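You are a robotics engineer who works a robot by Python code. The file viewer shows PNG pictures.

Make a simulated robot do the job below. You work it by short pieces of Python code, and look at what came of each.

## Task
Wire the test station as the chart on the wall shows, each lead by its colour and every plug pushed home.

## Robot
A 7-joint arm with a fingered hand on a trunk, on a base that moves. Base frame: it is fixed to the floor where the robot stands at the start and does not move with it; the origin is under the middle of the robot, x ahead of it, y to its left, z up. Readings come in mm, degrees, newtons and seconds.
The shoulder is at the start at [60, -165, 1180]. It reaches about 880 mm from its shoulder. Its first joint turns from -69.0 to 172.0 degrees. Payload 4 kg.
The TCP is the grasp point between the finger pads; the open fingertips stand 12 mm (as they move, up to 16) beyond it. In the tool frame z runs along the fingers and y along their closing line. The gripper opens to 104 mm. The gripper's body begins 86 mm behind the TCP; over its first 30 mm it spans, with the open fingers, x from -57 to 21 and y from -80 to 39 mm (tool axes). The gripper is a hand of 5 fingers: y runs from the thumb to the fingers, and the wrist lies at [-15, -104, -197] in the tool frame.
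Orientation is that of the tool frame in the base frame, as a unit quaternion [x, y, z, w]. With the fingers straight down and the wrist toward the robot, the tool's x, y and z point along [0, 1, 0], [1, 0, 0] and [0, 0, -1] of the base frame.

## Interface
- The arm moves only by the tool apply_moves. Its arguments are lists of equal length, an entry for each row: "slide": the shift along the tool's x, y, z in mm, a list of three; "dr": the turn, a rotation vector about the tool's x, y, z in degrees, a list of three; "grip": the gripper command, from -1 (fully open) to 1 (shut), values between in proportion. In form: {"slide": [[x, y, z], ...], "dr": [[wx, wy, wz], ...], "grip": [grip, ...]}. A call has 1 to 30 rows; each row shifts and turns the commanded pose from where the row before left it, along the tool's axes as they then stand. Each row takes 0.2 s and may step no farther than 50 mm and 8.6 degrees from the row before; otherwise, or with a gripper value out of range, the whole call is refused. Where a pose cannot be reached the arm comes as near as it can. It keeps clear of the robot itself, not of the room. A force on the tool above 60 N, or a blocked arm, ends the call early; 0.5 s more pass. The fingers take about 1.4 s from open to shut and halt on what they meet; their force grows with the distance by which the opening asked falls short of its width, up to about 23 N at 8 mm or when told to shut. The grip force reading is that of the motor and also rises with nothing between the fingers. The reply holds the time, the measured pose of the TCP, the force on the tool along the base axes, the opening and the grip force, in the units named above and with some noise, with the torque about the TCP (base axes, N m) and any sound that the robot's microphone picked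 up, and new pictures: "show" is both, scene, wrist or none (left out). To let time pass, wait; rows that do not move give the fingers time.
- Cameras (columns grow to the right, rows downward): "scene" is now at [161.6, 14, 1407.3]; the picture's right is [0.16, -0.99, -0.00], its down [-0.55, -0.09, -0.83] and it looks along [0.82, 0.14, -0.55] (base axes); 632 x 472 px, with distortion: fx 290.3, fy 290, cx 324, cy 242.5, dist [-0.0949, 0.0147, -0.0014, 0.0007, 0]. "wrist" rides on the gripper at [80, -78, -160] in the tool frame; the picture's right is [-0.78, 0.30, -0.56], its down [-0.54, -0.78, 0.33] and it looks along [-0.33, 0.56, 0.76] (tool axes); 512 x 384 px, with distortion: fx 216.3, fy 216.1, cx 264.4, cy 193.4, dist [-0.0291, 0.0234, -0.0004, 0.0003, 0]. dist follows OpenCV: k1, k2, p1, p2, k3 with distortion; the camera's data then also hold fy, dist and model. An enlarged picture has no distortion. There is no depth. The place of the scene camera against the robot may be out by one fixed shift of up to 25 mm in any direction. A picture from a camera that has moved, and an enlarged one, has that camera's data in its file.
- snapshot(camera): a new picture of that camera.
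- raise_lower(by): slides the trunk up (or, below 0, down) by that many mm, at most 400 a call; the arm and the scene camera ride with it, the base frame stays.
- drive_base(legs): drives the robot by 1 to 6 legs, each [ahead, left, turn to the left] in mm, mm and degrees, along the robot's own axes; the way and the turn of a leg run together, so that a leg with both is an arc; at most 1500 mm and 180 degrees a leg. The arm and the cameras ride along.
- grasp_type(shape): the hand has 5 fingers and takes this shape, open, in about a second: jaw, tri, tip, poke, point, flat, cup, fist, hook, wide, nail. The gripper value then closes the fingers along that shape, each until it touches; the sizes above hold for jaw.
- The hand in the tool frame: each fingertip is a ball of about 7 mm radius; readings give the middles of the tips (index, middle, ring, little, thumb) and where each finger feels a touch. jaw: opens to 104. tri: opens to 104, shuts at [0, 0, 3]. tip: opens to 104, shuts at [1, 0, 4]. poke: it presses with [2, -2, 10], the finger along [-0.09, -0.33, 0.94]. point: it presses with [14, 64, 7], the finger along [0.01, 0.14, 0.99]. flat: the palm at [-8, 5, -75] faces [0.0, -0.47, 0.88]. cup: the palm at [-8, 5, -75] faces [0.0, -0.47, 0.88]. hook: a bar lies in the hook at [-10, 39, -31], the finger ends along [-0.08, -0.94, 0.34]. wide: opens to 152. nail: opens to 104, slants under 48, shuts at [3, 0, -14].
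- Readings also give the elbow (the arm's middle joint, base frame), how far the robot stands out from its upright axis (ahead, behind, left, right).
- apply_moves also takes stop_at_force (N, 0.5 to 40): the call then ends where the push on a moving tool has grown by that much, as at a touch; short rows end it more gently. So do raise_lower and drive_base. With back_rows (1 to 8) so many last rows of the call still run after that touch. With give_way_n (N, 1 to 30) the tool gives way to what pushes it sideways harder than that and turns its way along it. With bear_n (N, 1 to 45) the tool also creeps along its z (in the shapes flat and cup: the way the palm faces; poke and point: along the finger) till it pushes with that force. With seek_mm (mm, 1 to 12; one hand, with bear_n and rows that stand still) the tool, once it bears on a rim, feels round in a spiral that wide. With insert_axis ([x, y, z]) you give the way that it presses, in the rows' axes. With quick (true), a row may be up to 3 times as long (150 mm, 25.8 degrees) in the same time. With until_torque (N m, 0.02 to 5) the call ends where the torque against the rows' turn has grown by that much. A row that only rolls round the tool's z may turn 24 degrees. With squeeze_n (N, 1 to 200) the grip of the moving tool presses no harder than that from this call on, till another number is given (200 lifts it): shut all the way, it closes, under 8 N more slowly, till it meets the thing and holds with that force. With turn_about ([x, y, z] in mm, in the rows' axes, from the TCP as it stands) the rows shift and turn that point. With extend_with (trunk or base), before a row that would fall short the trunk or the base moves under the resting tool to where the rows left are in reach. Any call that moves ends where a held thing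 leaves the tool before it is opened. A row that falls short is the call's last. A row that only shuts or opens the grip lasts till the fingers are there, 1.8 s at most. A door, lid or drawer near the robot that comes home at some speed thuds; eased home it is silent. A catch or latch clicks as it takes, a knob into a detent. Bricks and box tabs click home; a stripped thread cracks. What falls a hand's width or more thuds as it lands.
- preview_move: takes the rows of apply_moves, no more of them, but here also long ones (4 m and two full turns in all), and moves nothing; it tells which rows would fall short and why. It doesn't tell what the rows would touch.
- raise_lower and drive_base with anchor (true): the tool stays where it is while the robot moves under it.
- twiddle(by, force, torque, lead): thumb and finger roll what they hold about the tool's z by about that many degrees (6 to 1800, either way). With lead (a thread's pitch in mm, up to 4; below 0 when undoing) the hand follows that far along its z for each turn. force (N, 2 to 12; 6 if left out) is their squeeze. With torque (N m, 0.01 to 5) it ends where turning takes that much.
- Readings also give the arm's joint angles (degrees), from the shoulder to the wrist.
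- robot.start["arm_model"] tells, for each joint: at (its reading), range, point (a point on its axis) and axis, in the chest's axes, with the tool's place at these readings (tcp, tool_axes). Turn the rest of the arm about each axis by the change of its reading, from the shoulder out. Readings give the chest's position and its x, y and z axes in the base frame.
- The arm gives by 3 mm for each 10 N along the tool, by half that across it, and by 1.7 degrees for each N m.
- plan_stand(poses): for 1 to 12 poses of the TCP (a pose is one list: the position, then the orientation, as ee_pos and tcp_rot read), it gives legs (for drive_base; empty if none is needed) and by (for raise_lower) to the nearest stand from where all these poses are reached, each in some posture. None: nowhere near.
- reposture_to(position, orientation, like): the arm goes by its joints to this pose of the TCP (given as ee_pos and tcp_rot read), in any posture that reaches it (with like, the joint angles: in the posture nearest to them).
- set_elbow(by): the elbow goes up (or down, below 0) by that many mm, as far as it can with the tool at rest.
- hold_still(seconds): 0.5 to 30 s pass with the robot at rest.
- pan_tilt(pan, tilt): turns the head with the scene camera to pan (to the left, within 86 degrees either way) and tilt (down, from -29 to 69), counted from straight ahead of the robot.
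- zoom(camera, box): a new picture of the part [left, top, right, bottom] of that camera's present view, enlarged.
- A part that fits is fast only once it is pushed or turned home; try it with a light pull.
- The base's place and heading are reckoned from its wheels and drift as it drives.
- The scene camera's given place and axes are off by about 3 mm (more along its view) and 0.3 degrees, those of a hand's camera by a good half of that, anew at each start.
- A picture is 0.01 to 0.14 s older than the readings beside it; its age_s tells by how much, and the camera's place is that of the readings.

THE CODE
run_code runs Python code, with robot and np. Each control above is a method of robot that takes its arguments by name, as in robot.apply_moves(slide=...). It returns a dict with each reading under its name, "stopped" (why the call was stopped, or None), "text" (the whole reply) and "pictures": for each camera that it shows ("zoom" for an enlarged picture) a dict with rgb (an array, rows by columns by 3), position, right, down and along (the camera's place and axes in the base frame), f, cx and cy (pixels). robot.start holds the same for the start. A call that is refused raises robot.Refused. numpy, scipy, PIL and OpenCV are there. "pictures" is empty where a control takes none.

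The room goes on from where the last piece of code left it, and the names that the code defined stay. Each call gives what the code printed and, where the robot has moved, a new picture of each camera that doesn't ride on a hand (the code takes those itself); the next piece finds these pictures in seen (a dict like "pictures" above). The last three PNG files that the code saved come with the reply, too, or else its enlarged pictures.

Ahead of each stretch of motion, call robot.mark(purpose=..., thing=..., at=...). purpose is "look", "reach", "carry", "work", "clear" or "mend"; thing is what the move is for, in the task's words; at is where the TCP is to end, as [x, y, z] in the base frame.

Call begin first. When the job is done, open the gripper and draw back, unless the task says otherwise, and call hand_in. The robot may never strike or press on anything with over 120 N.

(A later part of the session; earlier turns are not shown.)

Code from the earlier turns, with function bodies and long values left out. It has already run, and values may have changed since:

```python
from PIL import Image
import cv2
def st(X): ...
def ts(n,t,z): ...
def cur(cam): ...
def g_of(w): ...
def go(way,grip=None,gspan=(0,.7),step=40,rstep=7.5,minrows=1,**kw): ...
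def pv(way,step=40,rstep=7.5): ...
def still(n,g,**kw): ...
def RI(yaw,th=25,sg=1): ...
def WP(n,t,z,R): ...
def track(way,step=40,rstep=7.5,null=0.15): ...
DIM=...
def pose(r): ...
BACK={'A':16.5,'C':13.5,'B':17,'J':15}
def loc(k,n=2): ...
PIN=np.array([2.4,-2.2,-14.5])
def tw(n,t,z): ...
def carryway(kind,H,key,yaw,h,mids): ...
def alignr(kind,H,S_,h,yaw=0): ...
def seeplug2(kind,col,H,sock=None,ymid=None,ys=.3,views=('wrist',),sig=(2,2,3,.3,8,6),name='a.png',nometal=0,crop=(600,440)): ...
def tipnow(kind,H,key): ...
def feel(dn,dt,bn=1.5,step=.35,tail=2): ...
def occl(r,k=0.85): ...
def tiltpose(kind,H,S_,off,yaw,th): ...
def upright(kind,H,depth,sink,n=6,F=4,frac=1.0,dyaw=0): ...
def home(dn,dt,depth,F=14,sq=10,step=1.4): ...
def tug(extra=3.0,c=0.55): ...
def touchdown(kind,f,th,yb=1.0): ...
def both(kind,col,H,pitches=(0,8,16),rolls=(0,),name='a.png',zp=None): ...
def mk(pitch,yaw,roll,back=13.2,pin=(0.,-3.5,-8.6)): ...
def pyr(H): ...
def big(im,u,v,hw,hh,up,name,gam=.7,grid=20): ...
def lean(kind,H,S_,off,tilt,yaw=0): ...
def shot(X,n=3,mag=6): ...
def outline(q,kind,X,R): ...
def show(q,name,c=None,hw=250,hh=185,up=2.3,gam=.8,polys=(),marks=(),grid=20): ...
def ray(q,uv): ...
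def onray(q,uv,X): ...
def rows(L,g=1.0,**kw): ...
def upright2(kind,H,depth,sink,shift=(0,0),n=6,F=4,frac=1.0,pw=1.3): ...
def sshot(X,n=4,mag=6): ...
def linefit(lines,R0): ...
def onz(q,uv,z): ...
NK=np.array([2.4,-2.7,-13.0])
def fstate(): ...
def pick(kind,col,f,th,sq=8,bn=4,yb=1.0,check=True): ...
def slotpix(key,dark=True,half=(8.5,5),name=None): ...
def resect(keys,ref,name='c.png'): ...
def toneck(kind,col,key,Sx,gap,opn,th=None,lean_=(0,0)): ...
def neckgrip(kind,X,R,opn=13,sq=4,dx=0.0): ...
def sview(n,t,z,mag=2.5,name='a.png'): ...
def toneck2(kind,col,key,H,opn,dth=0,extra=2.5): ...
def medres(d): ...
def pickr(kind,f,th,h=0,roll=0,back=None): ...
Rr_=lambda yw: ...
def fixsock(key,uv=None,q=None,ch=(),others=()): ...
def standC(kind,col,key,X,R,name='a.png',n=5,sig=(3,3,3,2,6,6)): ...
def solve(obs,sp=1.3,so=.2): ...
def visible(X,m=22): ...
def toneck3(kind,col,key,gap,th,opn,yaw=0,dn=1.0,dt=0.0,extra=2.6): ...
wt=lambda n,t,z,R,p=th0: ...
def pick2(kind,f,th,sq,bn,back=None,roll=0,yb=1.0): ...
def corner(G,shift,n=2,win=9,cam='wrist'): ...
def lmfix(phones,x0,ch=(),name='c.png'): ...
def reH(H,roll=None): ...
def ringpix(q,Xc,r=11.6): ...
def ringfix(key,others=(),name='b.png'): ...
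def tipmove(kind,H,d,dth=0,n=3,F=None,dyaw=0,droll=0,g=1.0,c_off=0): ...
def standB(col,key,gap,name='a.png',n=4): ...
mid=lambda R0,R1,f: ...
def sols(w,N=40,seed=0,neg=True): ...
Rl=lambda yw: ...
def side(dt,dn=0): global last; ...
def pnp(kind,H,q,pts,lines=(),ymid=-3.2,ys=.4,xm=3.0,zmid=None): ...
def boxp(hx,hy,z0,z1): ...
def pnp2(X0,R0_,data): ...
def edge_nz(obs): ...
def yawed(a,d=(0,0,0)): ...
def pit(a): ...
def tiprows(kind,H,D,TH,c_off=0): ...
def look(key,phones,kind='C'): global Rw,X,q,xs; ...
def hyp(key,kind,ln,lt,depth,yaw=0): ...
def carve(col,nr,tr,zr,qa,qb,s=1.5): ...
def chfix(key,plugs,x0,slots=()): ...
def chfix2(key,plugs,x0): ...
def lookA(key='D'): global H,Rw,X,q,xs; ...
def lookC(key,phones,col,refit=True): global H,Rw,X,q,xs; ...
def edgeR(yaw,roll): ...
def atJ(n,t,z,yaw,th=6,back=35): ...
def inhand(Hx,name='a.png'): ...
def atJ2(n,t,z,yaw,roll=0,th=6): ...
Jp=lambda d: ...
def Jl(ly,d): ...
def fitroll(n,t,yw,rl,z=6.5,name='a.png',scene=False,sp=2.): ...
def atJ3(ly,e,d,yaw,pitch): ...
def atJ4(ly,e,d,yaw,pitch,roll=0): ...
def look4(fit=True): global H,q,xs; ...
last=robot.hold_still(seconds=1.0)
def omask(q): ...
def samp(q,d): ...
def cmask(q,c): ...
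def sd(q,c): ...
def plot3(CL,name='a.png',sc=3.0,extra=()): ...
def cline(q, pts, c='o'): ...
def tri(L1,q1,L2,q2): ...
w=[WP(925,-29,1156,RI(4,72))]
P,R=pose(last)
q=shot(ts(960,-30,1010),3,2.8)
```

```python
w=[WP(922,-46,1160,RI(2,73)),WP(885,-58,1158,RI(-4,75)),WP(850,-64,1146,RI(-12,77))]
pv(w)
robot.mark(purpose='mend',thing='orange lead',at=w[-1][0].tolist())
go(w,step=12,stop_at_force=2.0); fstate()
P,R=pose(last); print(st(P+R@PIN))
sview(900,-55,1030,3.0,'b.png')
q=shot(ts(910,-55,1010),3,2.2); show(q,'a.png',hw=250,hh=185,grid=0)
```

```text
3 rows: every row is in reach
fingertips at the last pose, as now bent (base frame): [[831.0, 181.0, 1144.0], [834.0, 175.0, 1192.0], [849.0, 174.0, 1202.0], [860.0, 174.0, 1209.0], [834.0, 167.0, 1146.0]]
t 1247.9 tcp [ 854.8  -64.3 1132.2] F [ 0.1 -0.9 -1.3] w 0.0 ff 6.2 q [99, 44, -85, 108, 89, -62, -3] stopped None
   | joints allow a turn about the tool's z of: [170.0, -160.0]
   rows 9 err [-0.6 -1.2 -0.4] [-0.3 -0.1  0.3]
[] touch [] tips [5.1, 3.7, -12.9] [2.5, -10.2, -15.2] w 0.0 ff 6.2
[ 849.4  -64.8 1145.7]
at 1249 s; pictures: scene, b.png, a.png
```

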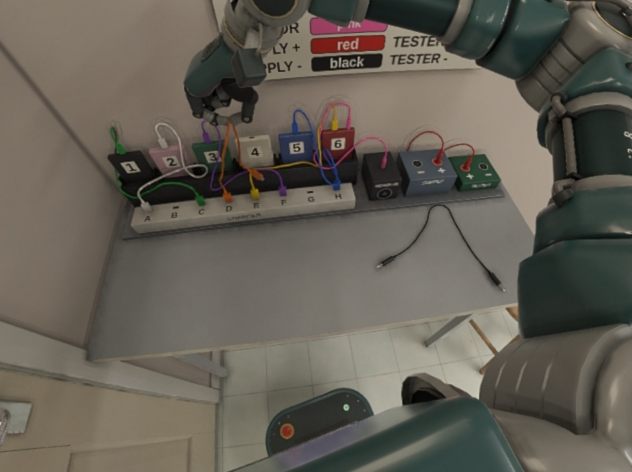

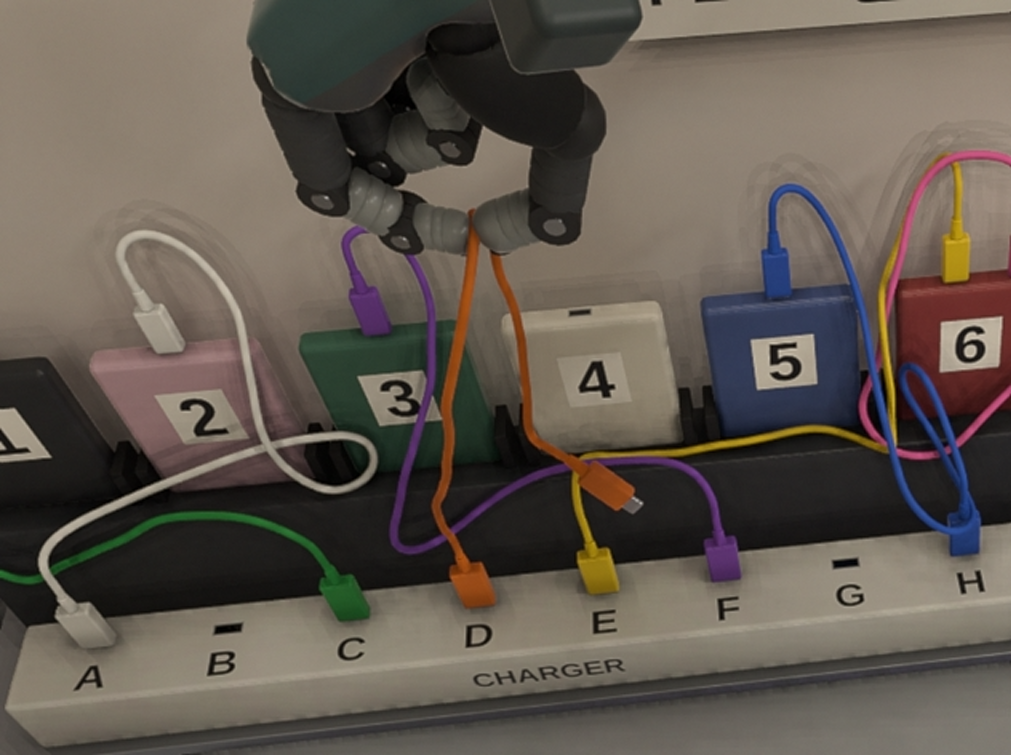

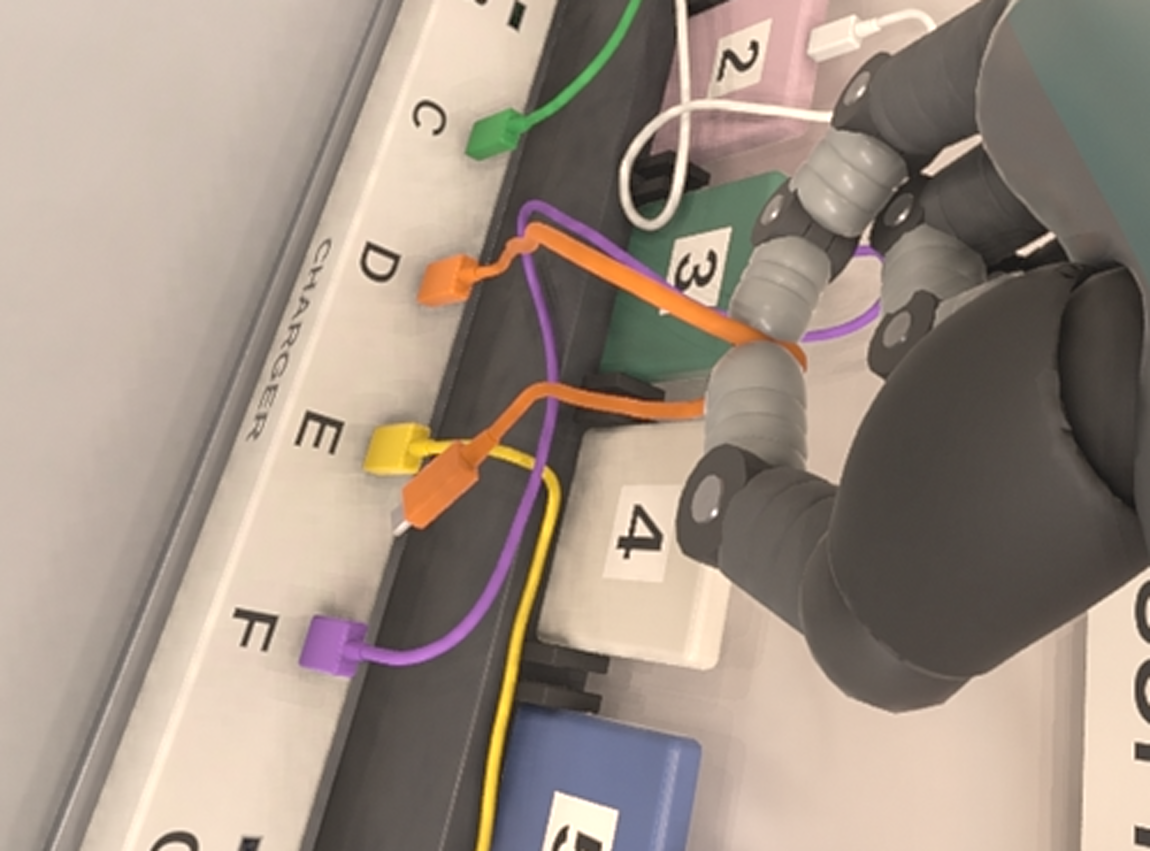

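```python
def pol(r,h,z): return (908+r*np.cos(np.radians(h)),4+r*np.sin(np.radians(h)),z)
w=[WP(*pol(130,228,1115),RI(-45,80)),WP(*pol(175,228,1070),RI(-85,85)),WP(*pol(212,228,1015),RI(-125,88))]
pv(w); track(w)
w2=w+[WP(*pol(215,228,975),RI(-128,88)),WP(*pol(185,228,940),RI(-130,88)),WP(*pol(170,228,872),RI(-130,88))]
pv(w2); track(w2)
```

```text
16 rows: every row is in reach
fingertips at the last pose, as now bent (base frame): [[785.0, 67.0, 1013.0], [776.0, 58.0, 1059.0], [769.0, 43.0, 1067.0], [764.0, 32.0, 1071.0], [771.0, 70.0, 1015.0]]
0 [ 855.  -64. 1132.] [ 98.  44. -83. 107.  89. -63.  -4.] e0 0 wr [ 805. -159. 1328.] el [ 714. -461. 1270.]
3 [ 838.  -82. 1115.] [ 97.  46. -84. 117.  74. -68.  24.] e0 0 wr [ 763. -159. 1311.] el [ 709. -472. 1264.]
6 [ 818. -103. 1092.] [ 97.  46. -86. 124.  63. -79.  54.] e0 0 wr [ 724. -152. 1288.] el [ 709. -471. 1261.]
9 [ 799. -123. 1065.] [ 98.  44. -92. 129.  59. -91.  82.] e0 0 wr [ 695. -141. 1263.] el [ 715. -461. 1264.]
12 [ 783. -141. 1036.] [ 101.   39. -101.  130.   61.  -99.  110.] e0 0 wr [ 679. -124. 1234.] el [ 724. -438. 1278.]
15 [ 768. -155. 1006.] [ 103.   34. -109.  129.   67. -103.  136.] e0 0 wr [ 675. -106. 1203.] el [ 734. -409. 1291.]
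16 [ 766. -157. 1001.] [ 104.   33. -111.  128.   69. -102.  140.] e0 0 wr [ 676. -104. 1198.] el [ 735. -404. 1295.]
20 rows: every row is in reach
fingertips at the last pose, as now bent (base frame): [[803.0, 105.0, 870.0], [793.0, 97.0, 917.0], [785.0, 83.0, 924.0], [779.0, 72.0, 929.0], [790.0, 109.0, 873.0]]
0 [ 855.  -64. 1132.] [ 98.  44. -83. 107.  89. -63.  -4.] e0 0 wr [ 805. -159. 1328.] el [ 714. -461. 1270.]
3 [ 838.  -82. 1115.] [ 97.  46. -84. 116.  74. -68.  24.] e0 0 wr [ 764. -159. 1311.] el [ 709. -472. 1264.]
6 [ 819. -102. 1092.] [ 97.  46. -86. 124.  63. -79.  54.] e0 0 wr [ 724. -152. 1289.] el [ 709. -471. 1261.]
9 [ 800. -123. 1066.] [ 97.  44. -91. 129.  59. -90.  81.] e0 0 wr [ 696. -142. 1263.] el [ 714. -462. 1264.]
12 [ 783. -141. 1041.] [ 101.   40. -100.  130.   61.  -99.  109.] e0 0 wr [ 678. -125. 1238.] el [ 723. -440. 1280.]
15 [ 768. -156. 1008.] [ 104.   34. -109.  129.   68. -103.  136.] e0 0 wr [ 675. -107. 1205.] el [ 733. -410. 1293.]
18 [ 788. -133.  909.] [  91.   26. -114.  116.   60. -100.  145.] e0 0 wr [ 703.  -72. 1107.] el [ 751. -365. 1226.]
20 [ 794. -126.  858.] [  81.   25. -112.  110.   52. -100.  143.] e0 0 wr [ 709.  -65. 1055.] el [ 747. -360. 1174.]
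at 1249 s; pictures: scene
```

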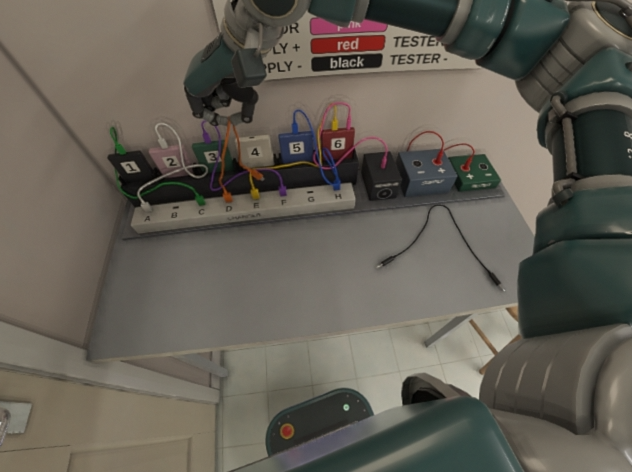

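```python
robot.mark(purpose='mend',thing='orange lead',at=w[-1][0].tolist())
go(w,step=20,rstep=6); fstate()
P,R=pose(last); print(st(P+R@PIN))
sview(740,-180,930,2.2,'b.png')
q=shot(ts(735,-180,900),3,2.0); show(q,'a.png',hw=250,hh=185,grid=0)
```

```text
t 1253.2 tcp [ 766.8 -155.6  998.8] F [-0.6  0.2 -0.4] w 0.0 ff 5.5 q [104, 33, -111, 128, 69, -103, 141] stopped None
   | joints allow a turn about the tool's z of: [40.0, -290.0]
   rows 19 err [ 0.7  1.7 -1.7] [ 0.2  0.2 -0. ]
[] touch [] tips [5.1, 3.7, -12.9] [2.5, -10.2, -15.2] w 0.0 ff 5.5
[ 766.9 -151.9 1013.4]
at 1254 s; pictures: scene, b.png, a.png
```

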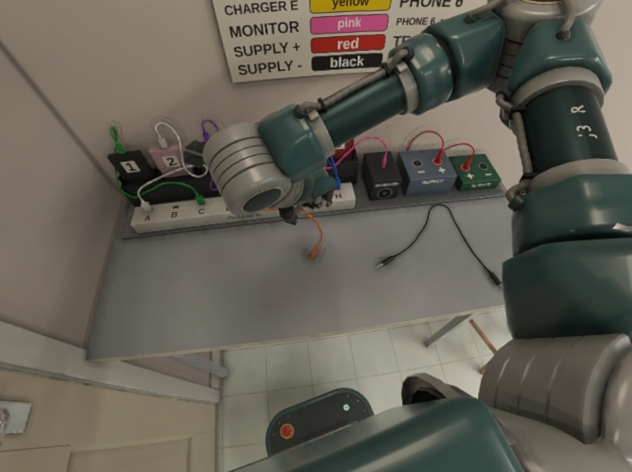

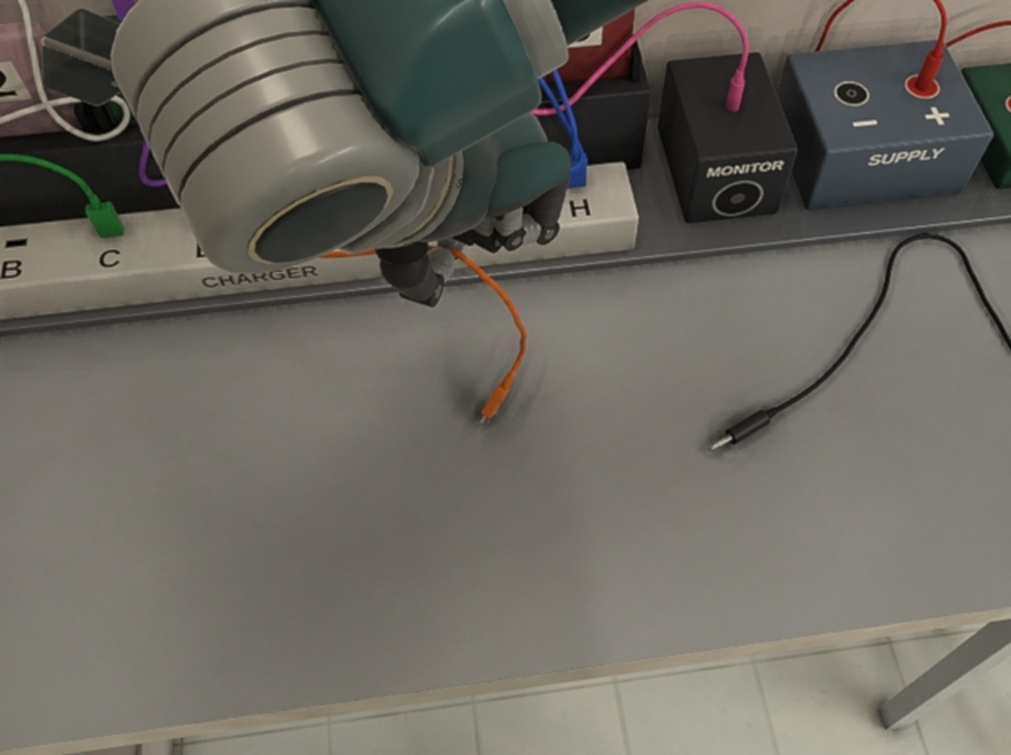

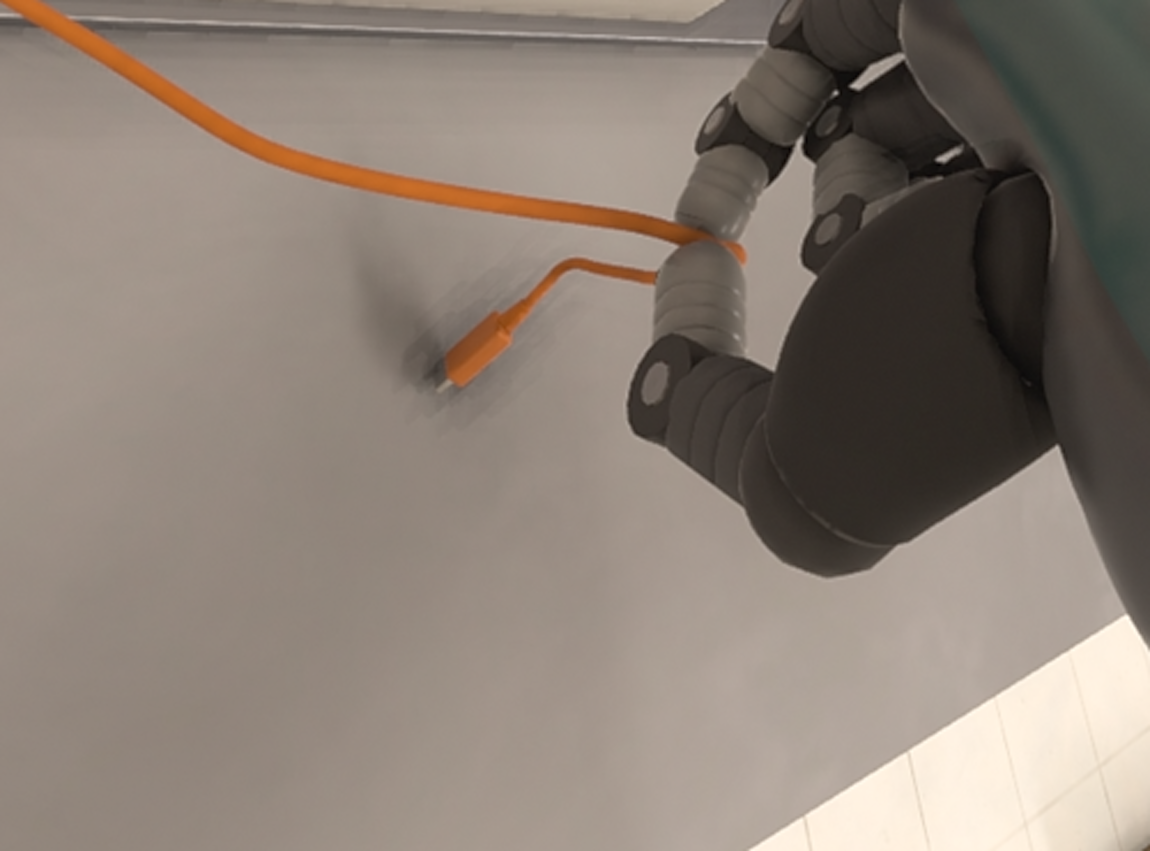

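```python
qw=shot(ts(735,-170,890),3,4.0); show(qw,'a.png',hw=250,hh=185,grid=20)
qs=sshot(ts(745,-175,900),3,6); show(qs,'b.png',hw=250,hh=185,grid=20)
print(DIM['C'],NK)
```

```text
{'L': 21.7, 'W': 12.4, 'H': 6.5, 'l': 6.4, 'w': 8.0, 'h': 2.2} [  2.4  -2.7 -13. ]
at 1254 s; pictures: a.png, b.png
```

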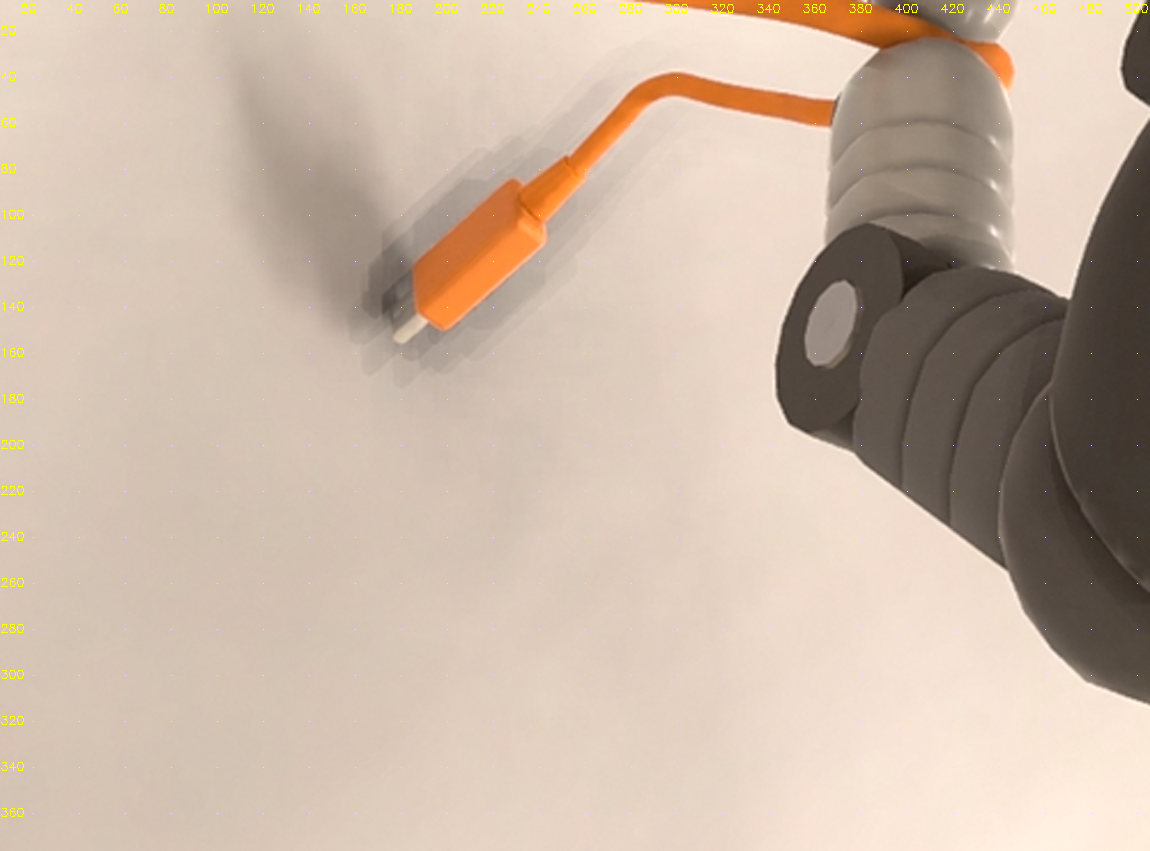

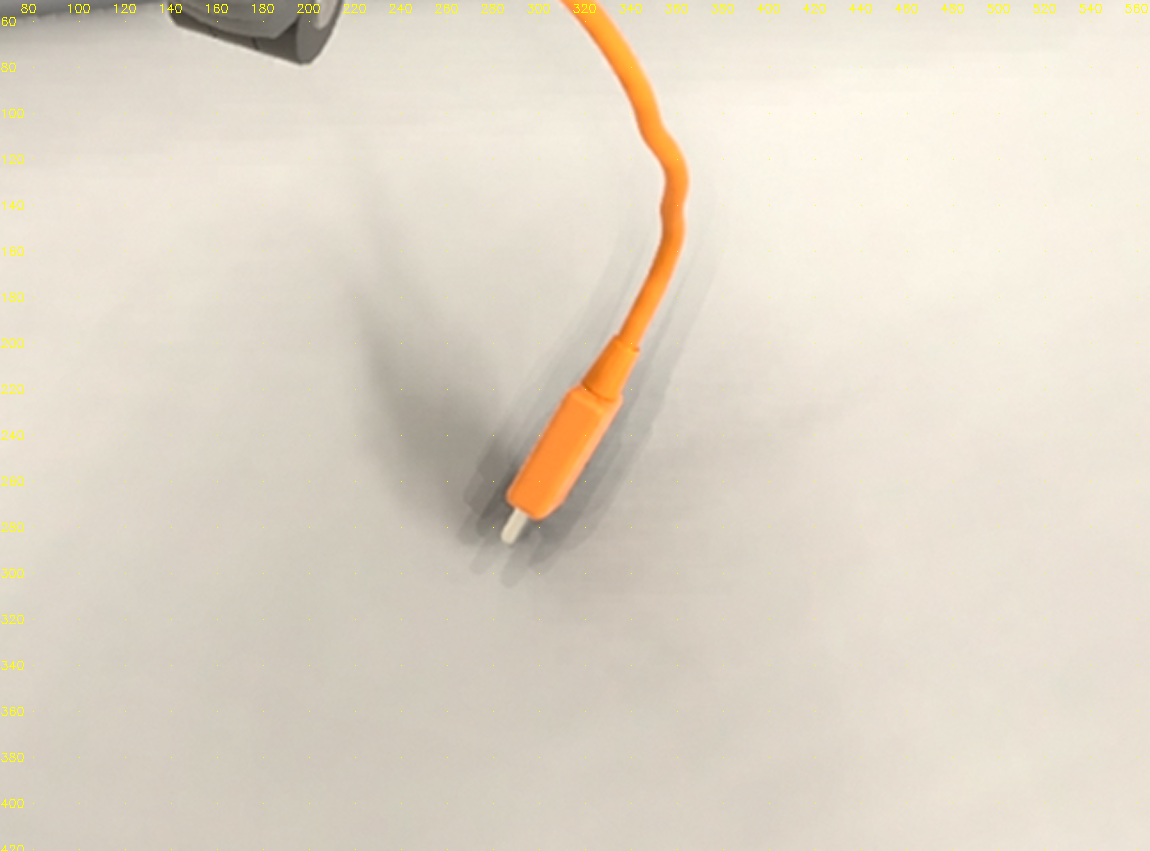

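```python
def tri2(qa,ua,qb,ub):
    o1,d1=ray(qa,ua); o2,d2=ray(qb,ub); s=np.linalg.lstsq(np.c_[d1,-d2],o2-o1,rcond=None)[0]; a=o1+s[0]*d1; b=o2+s[1]*d2
    return st((a+b)/2).round(1),np.linalg.norm(a-b).round(1)
print('tip',tri2(qw,(179,155),qs,(286,286)))
print('shoulder',tri2(qw,(236,97),qs,(325,221)))
print('neck end',tri2(qw,(256,80),qs,(339,201)))
print('kink',tri2(qw,(295,44),qs,(359,150)))
```

```text
tip (array([ 751.7, -162.1,  852.8]), np.float64(3.2))
shoulder (array([ 767.3, -179. ,  868.8]), np.float64(3.0))
neck end (array([ 771.7, -184.8,  874.3]), np.float64(2.9))
kink (array([ 780.9, -193.4,  891.3]), np.float64(3.7))
at 1254 s; pictures: none, as the robot has not moved
```

```python
w=[WP(785,-130,995,RI(-127,88)),WP(798,-112,958,RI(-128,88))]
robot.mark(purpose='mend',thing='orange lead',at=w[-1][0].tolist())
go(w,step=14); fstate()
sview(760,-170,900,2.8,'b.png')
q=shot(ts(760,-180,870),3,2.5); show(q,'a.png',hw=250,hh=185,grid=0)
```

```text
t 1255.7 tcp [ 798.  -117.   944.9] F [0.5 0.4 0.4] w 0.0 ff 6.4 q [97, 24, -113, 116, 65, -100, 143] stopped None
   | joints allow a turn about the tool's z of: [40.0, -100.0]
   rows 6 err [ 0.1 -1.3  1.3] [ 0.  -0.3  0. ]
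[] touch [] tips [5.1, 3.7, -12.9] [2.5, -10.2, -15.2] w 0.0 ff 6.4
at 1256 s; pictures: scene, b.png, a.png
```

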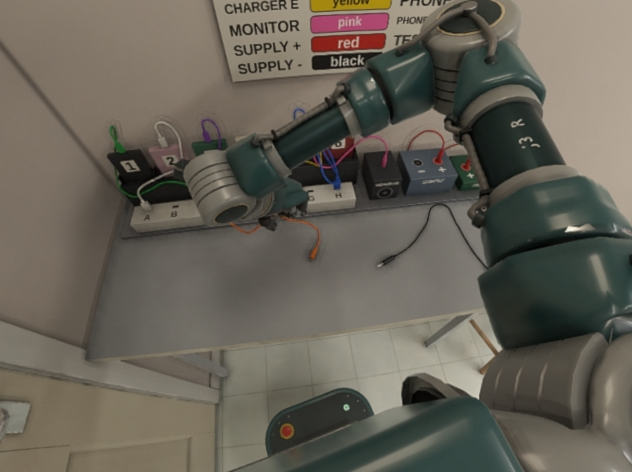

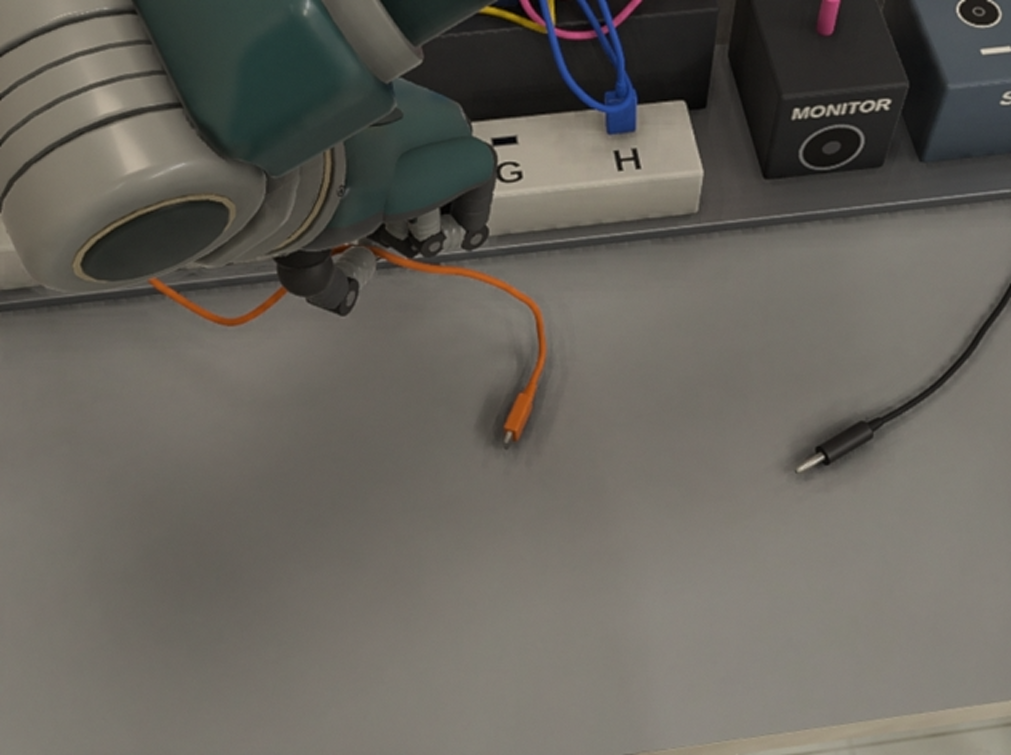

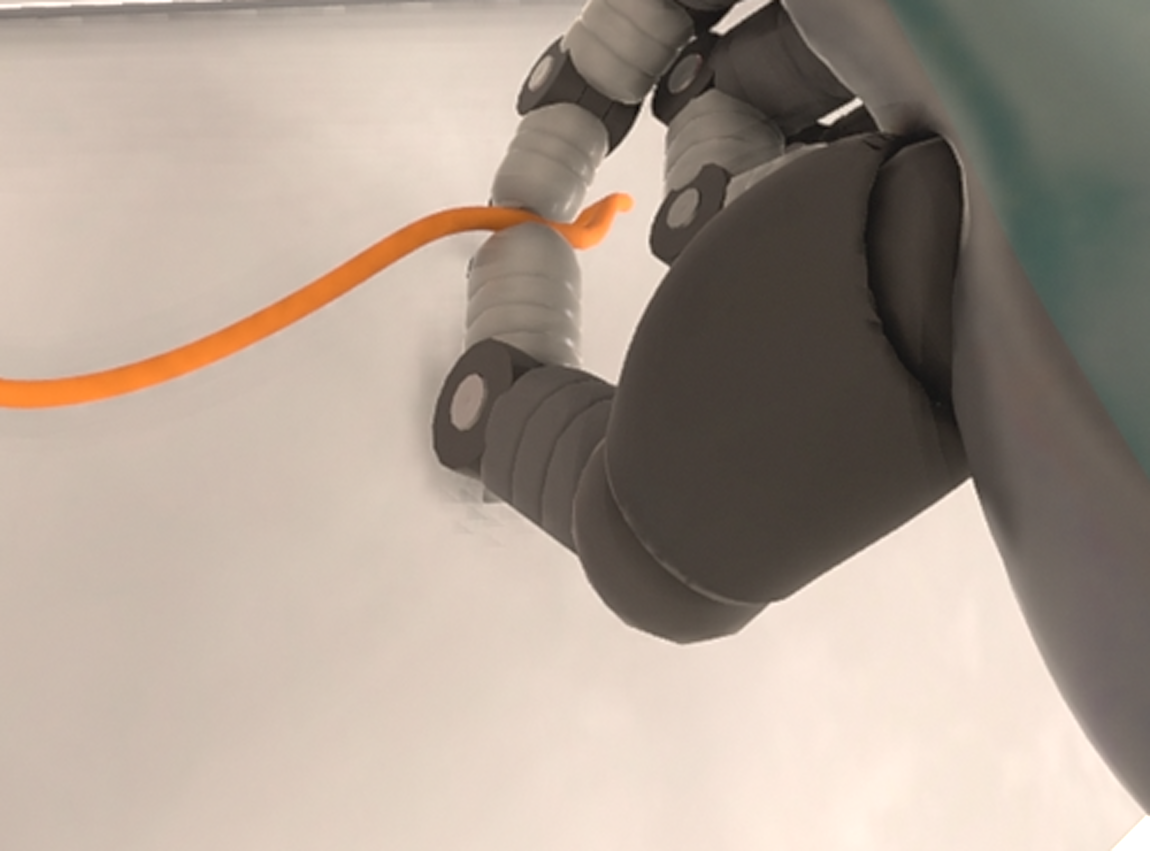

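```python
qs=sshot(ts(755,-170,865),3,6); show(qs,'a.png',hw=160,hh=120,up=3.5,grid=20)
w=[WP(790,-108,920,RI(-128,88)),WP(772,-112,885,RI(-128,88))]
robot.mark(purpose='mend',thing='orange lead',at=w[-1][0].tolist())
go(w,step=14); fstate()
sview(760,-150,890,2.8,'b.png')
qs=sshot(ts(735,-175,865),3,6); show(qs,'c.png',hw=200,hh=150,up=2.8,grid=20)
```

```text
t 1257.3 tcp [ 770.7 -116.4  870.3] F [ 0.2 -0.2 -0.3] w 0.0 ff 6.2 q [88, 21, -118, 114, 58, -97, 149] stopped None
   | joints allow a turn about the tool's z of: [40.0, -100.0]
   rows 6 err [-1.2 -0.9 -0.3] [-0.1  0.2 -0.1]
[] touch [] tips [5.1, 3.7, -12.9] [2.5, -10.2, -15.2] w 0.0 ff 6.2
at 1258 s; pictures: scene, a.png, b.png, c.png
```

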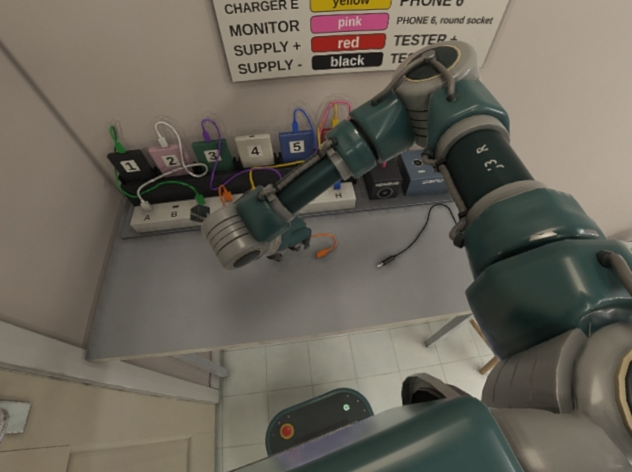

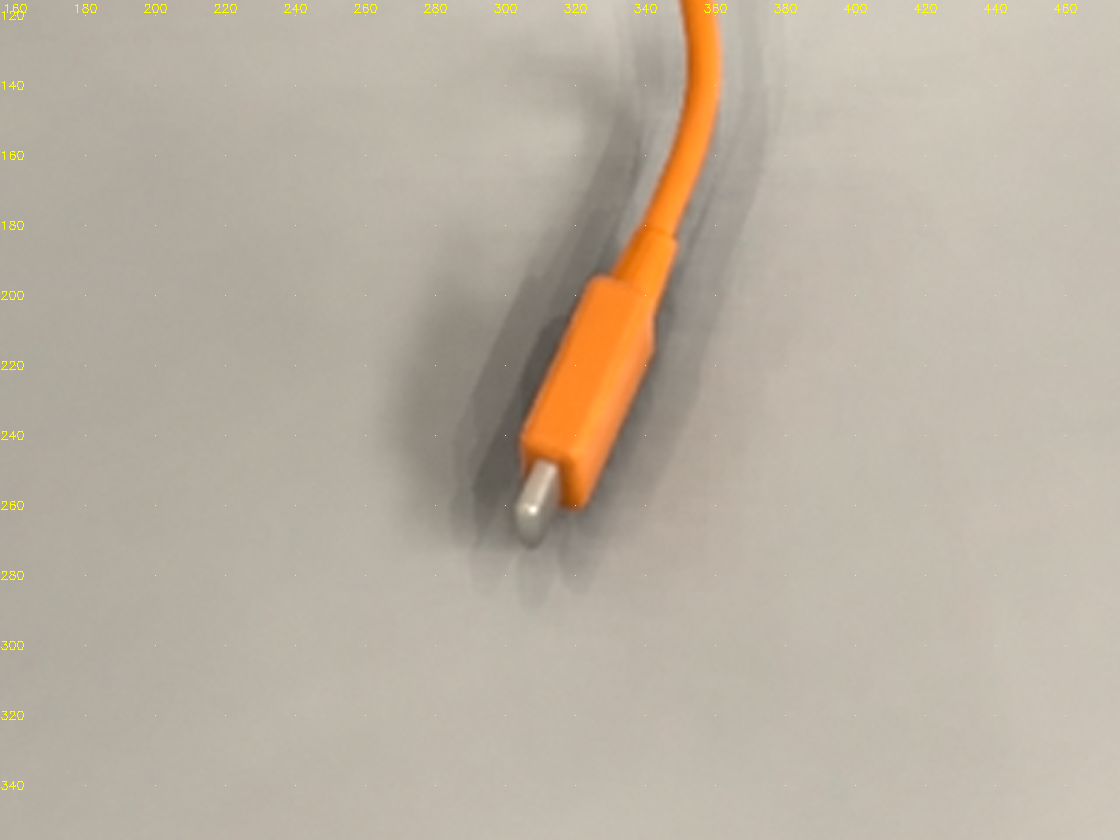

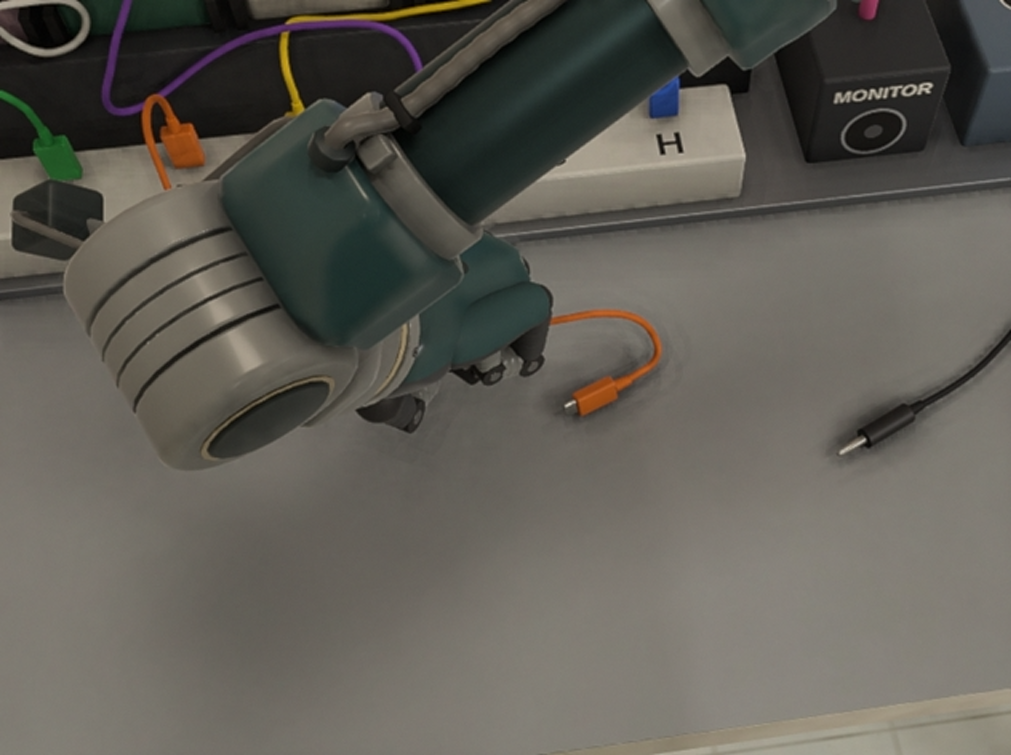

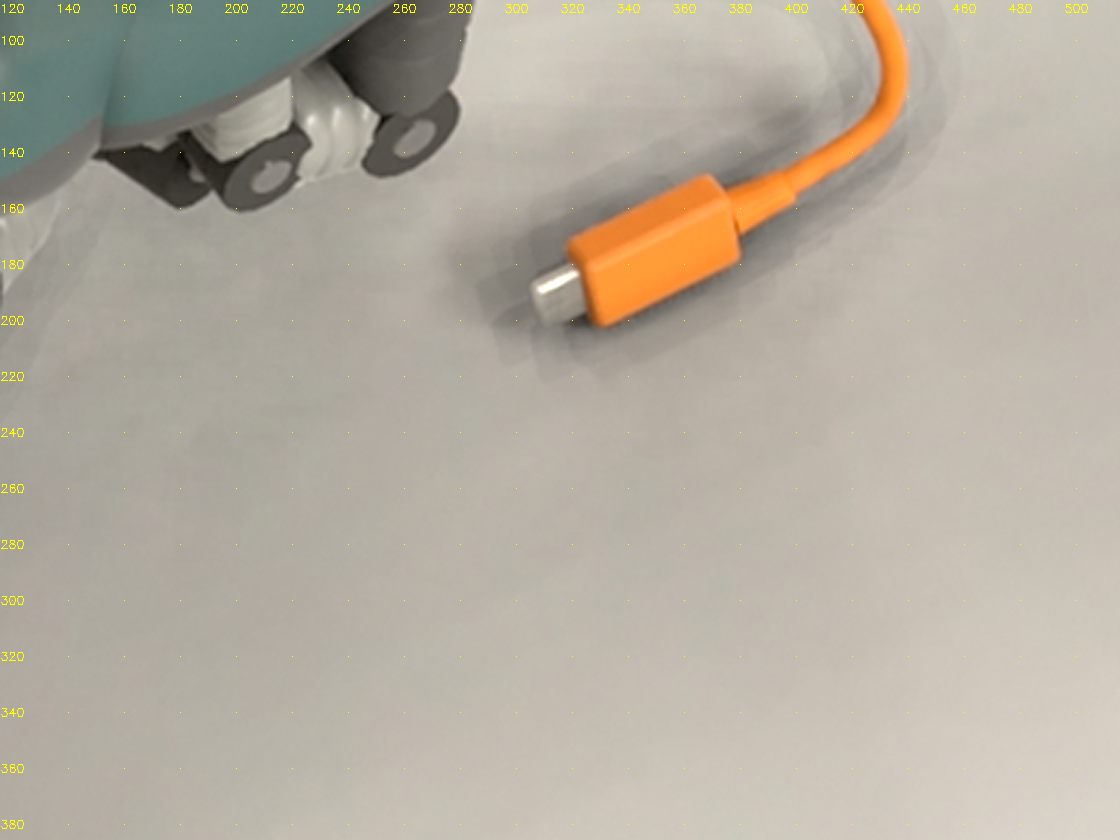

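```python
Image.fromarray(cv2.resize(np.asarray(cur('wrist')['rgb']),None,fx=2,fy=2,interpolation=cv2.INTER_CUBIC)).save('a.png')
q=shot(ts(770,-165,870),3,2.5); show(q,'b.png',hw=250,hh=185,grid=0)
```

```text
at 1258 s; pictures: a.png, b.png
```

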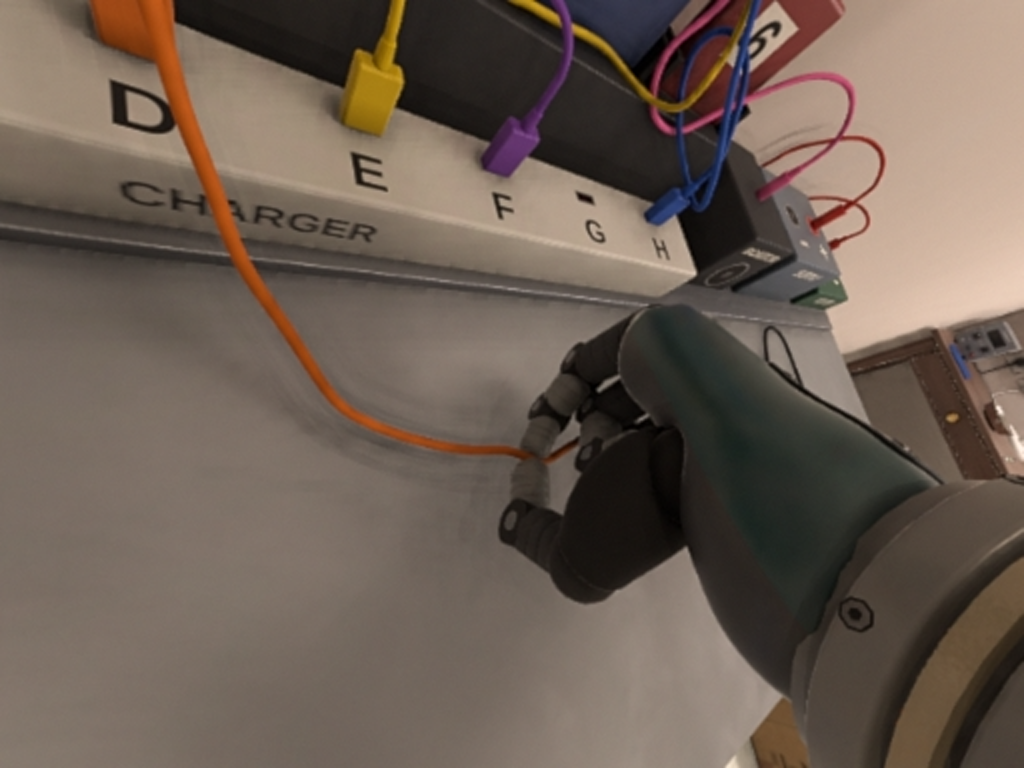

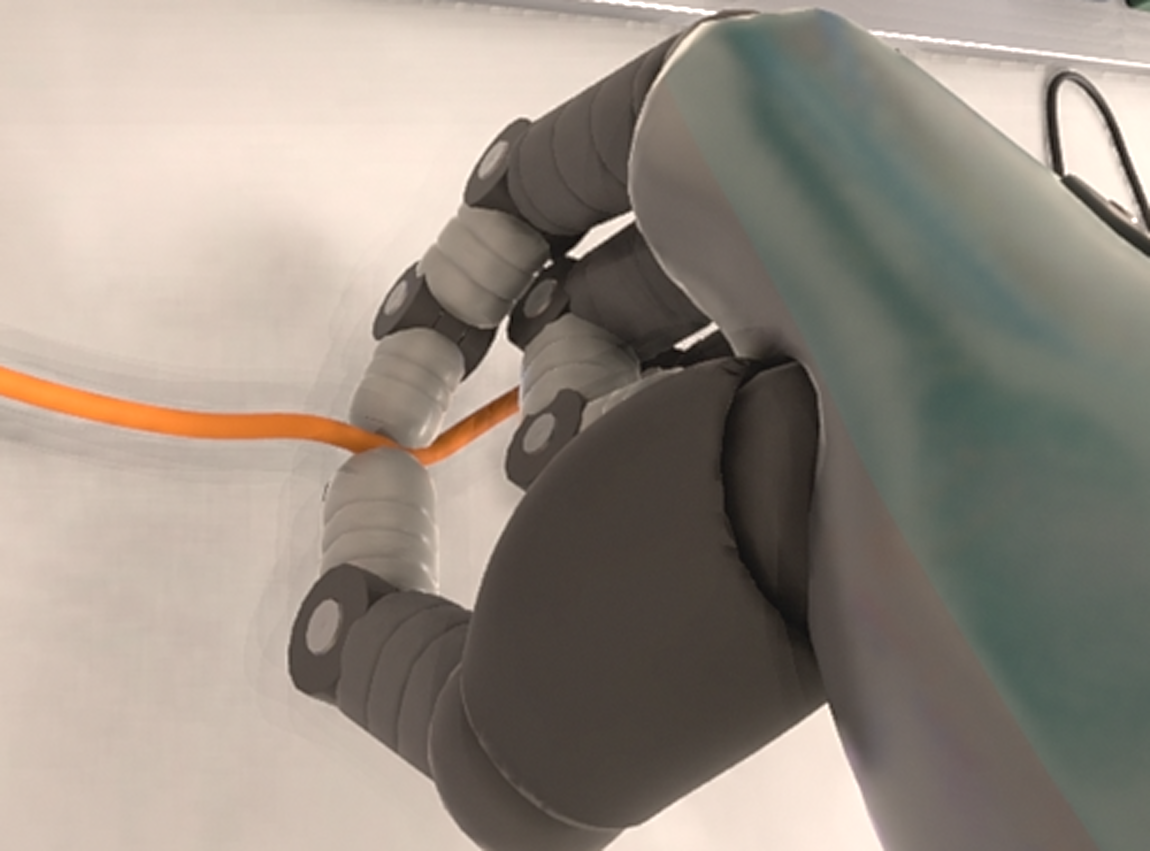

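```python
w=[WP(780,-92,872,RI(-132,88)),WP(789,-66,863,RI(-136,88))]
pv(w)
robot.mark(purpose='mend',thing='orange lead',at=w[-1][0].tolist())
go(w,step=14); fstate()
sview(760,-150,890,2.8,'b.png')
qs=sshot(ts(755,-185,865),3,6); show(qs,'c.png',hw=200,hh=150,up=2.8,grid=20)
```

```text
2 rows: every row is in reach
fingertips at the last pose, as now bent (base frame): [[783.0, 158.0, 862.0], [772.0, 151.0, 908.0], [762.0, 137.0, 916.0], [755.0, 127.0, 920.0], [770.0, 163.0, 864.0]]
t 1259.1 tcp [790.3 -69.2 847.8] F [-1.1 -0.4  0.1] w 0.0 ff 5.8 q [84, 12, -116, 99, 62, -98, 151] stopped None
   | joints allow a turn about the tool's z of: [40.0, -120.0]
   rows 5 err [ 1.9  0.4 -0.8] [-0.   0.1  0.2]
[] touch [] tips [5.1, 3.7, -12.9] [2.5, -10.2, -15.2] w 0.0 ff 5.8
at 1259 s; pictures: scene, b.png, c.png
```

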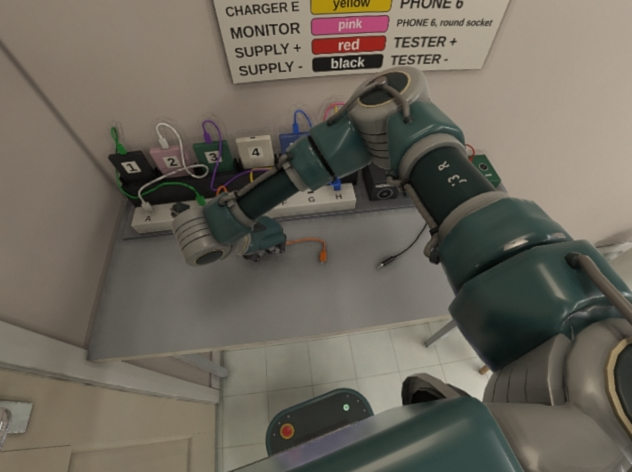

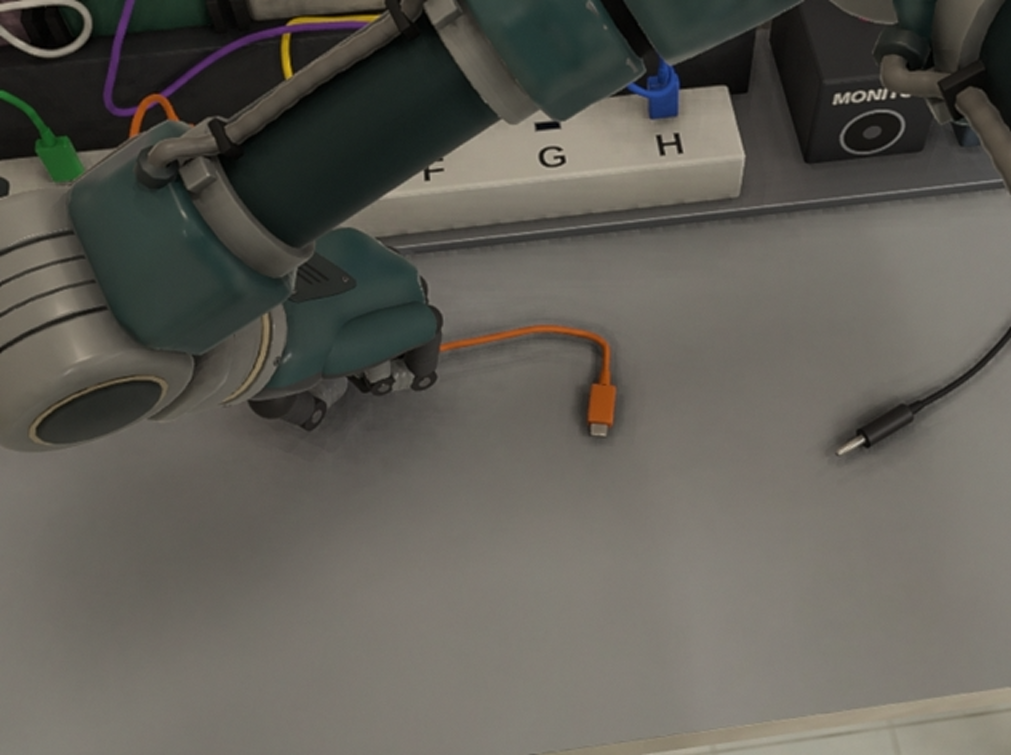

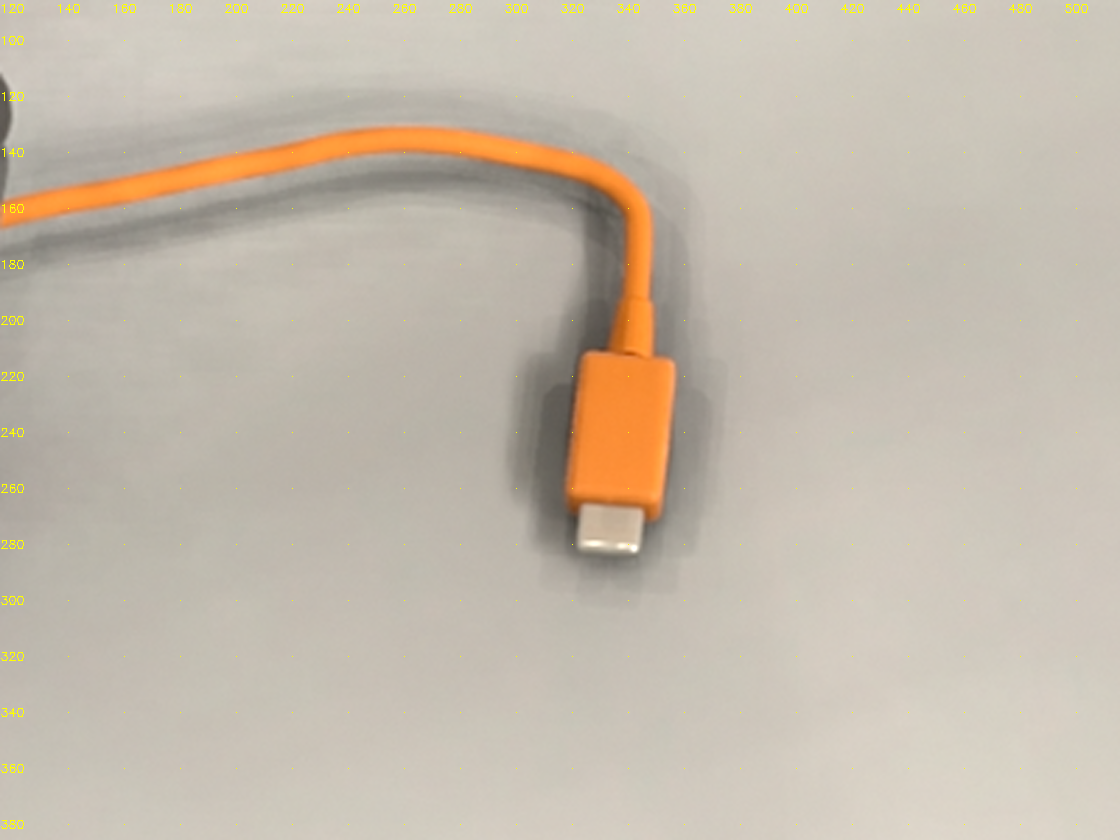

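```python
P,R=pose(last)
w=[WP(789,-66,895,RI(-133,88)),WP(775,-110,930,RI(-95,88)),WP(762,-160,925,RI(-45,88))]
pv(w)
robot.mark(purpose='clear',thing='orange lead',at=w[-1][0].tolist())
still(3,g_of(15))
go(w,step=25,rstep=8); fstate()
sview(760,-150,890,2.8,'b.png')
print(BACK)
```

```text
13 rows: every row is in reach
fingertips at the last pose, as now bent (base frame): [[775.0, 66.0, 924.0], [782.0, 55.0, 971.0], [796.0, 46.0, 978.0], [806.0, 39.0, 983.0], [770.0, 53.0, 926.0]]
t 1260.7 tcp [790.5 -68.9 847.5] F [-0.7 -0.5 -0.3] w 15.6 ff 0.0 q [84, 12, -116, 99, 62, -98, 151] stopped None
   | mean force: [-0.13, -0.08, -0.04]
   | joints allow a turn about the tool's z of: [40.0, -120.0]
t 1263.7 tcp [ 764.5 -158.9  911.9] F [-0.2 -0.6  0.3] w 15.4 ff 0.1 q [99, 57, -125, 132, 36, -46, 66] stopped None
   | joints allow a turn about the tool's z of: [110.0, -30.0]
   rows 13 err [-1.1  1.6  1.3] [-0.  -0.1 -0. ]
[] touch [] tips [2.9, 14.6, -14.2] [3.2, -14.8, -15.4] w 15.4 ff 0.1
{'A': 16.5, 'C': 13.5, 'B': 17, 'J': 13}
at 1264 s; pictures: scene, b.png
```

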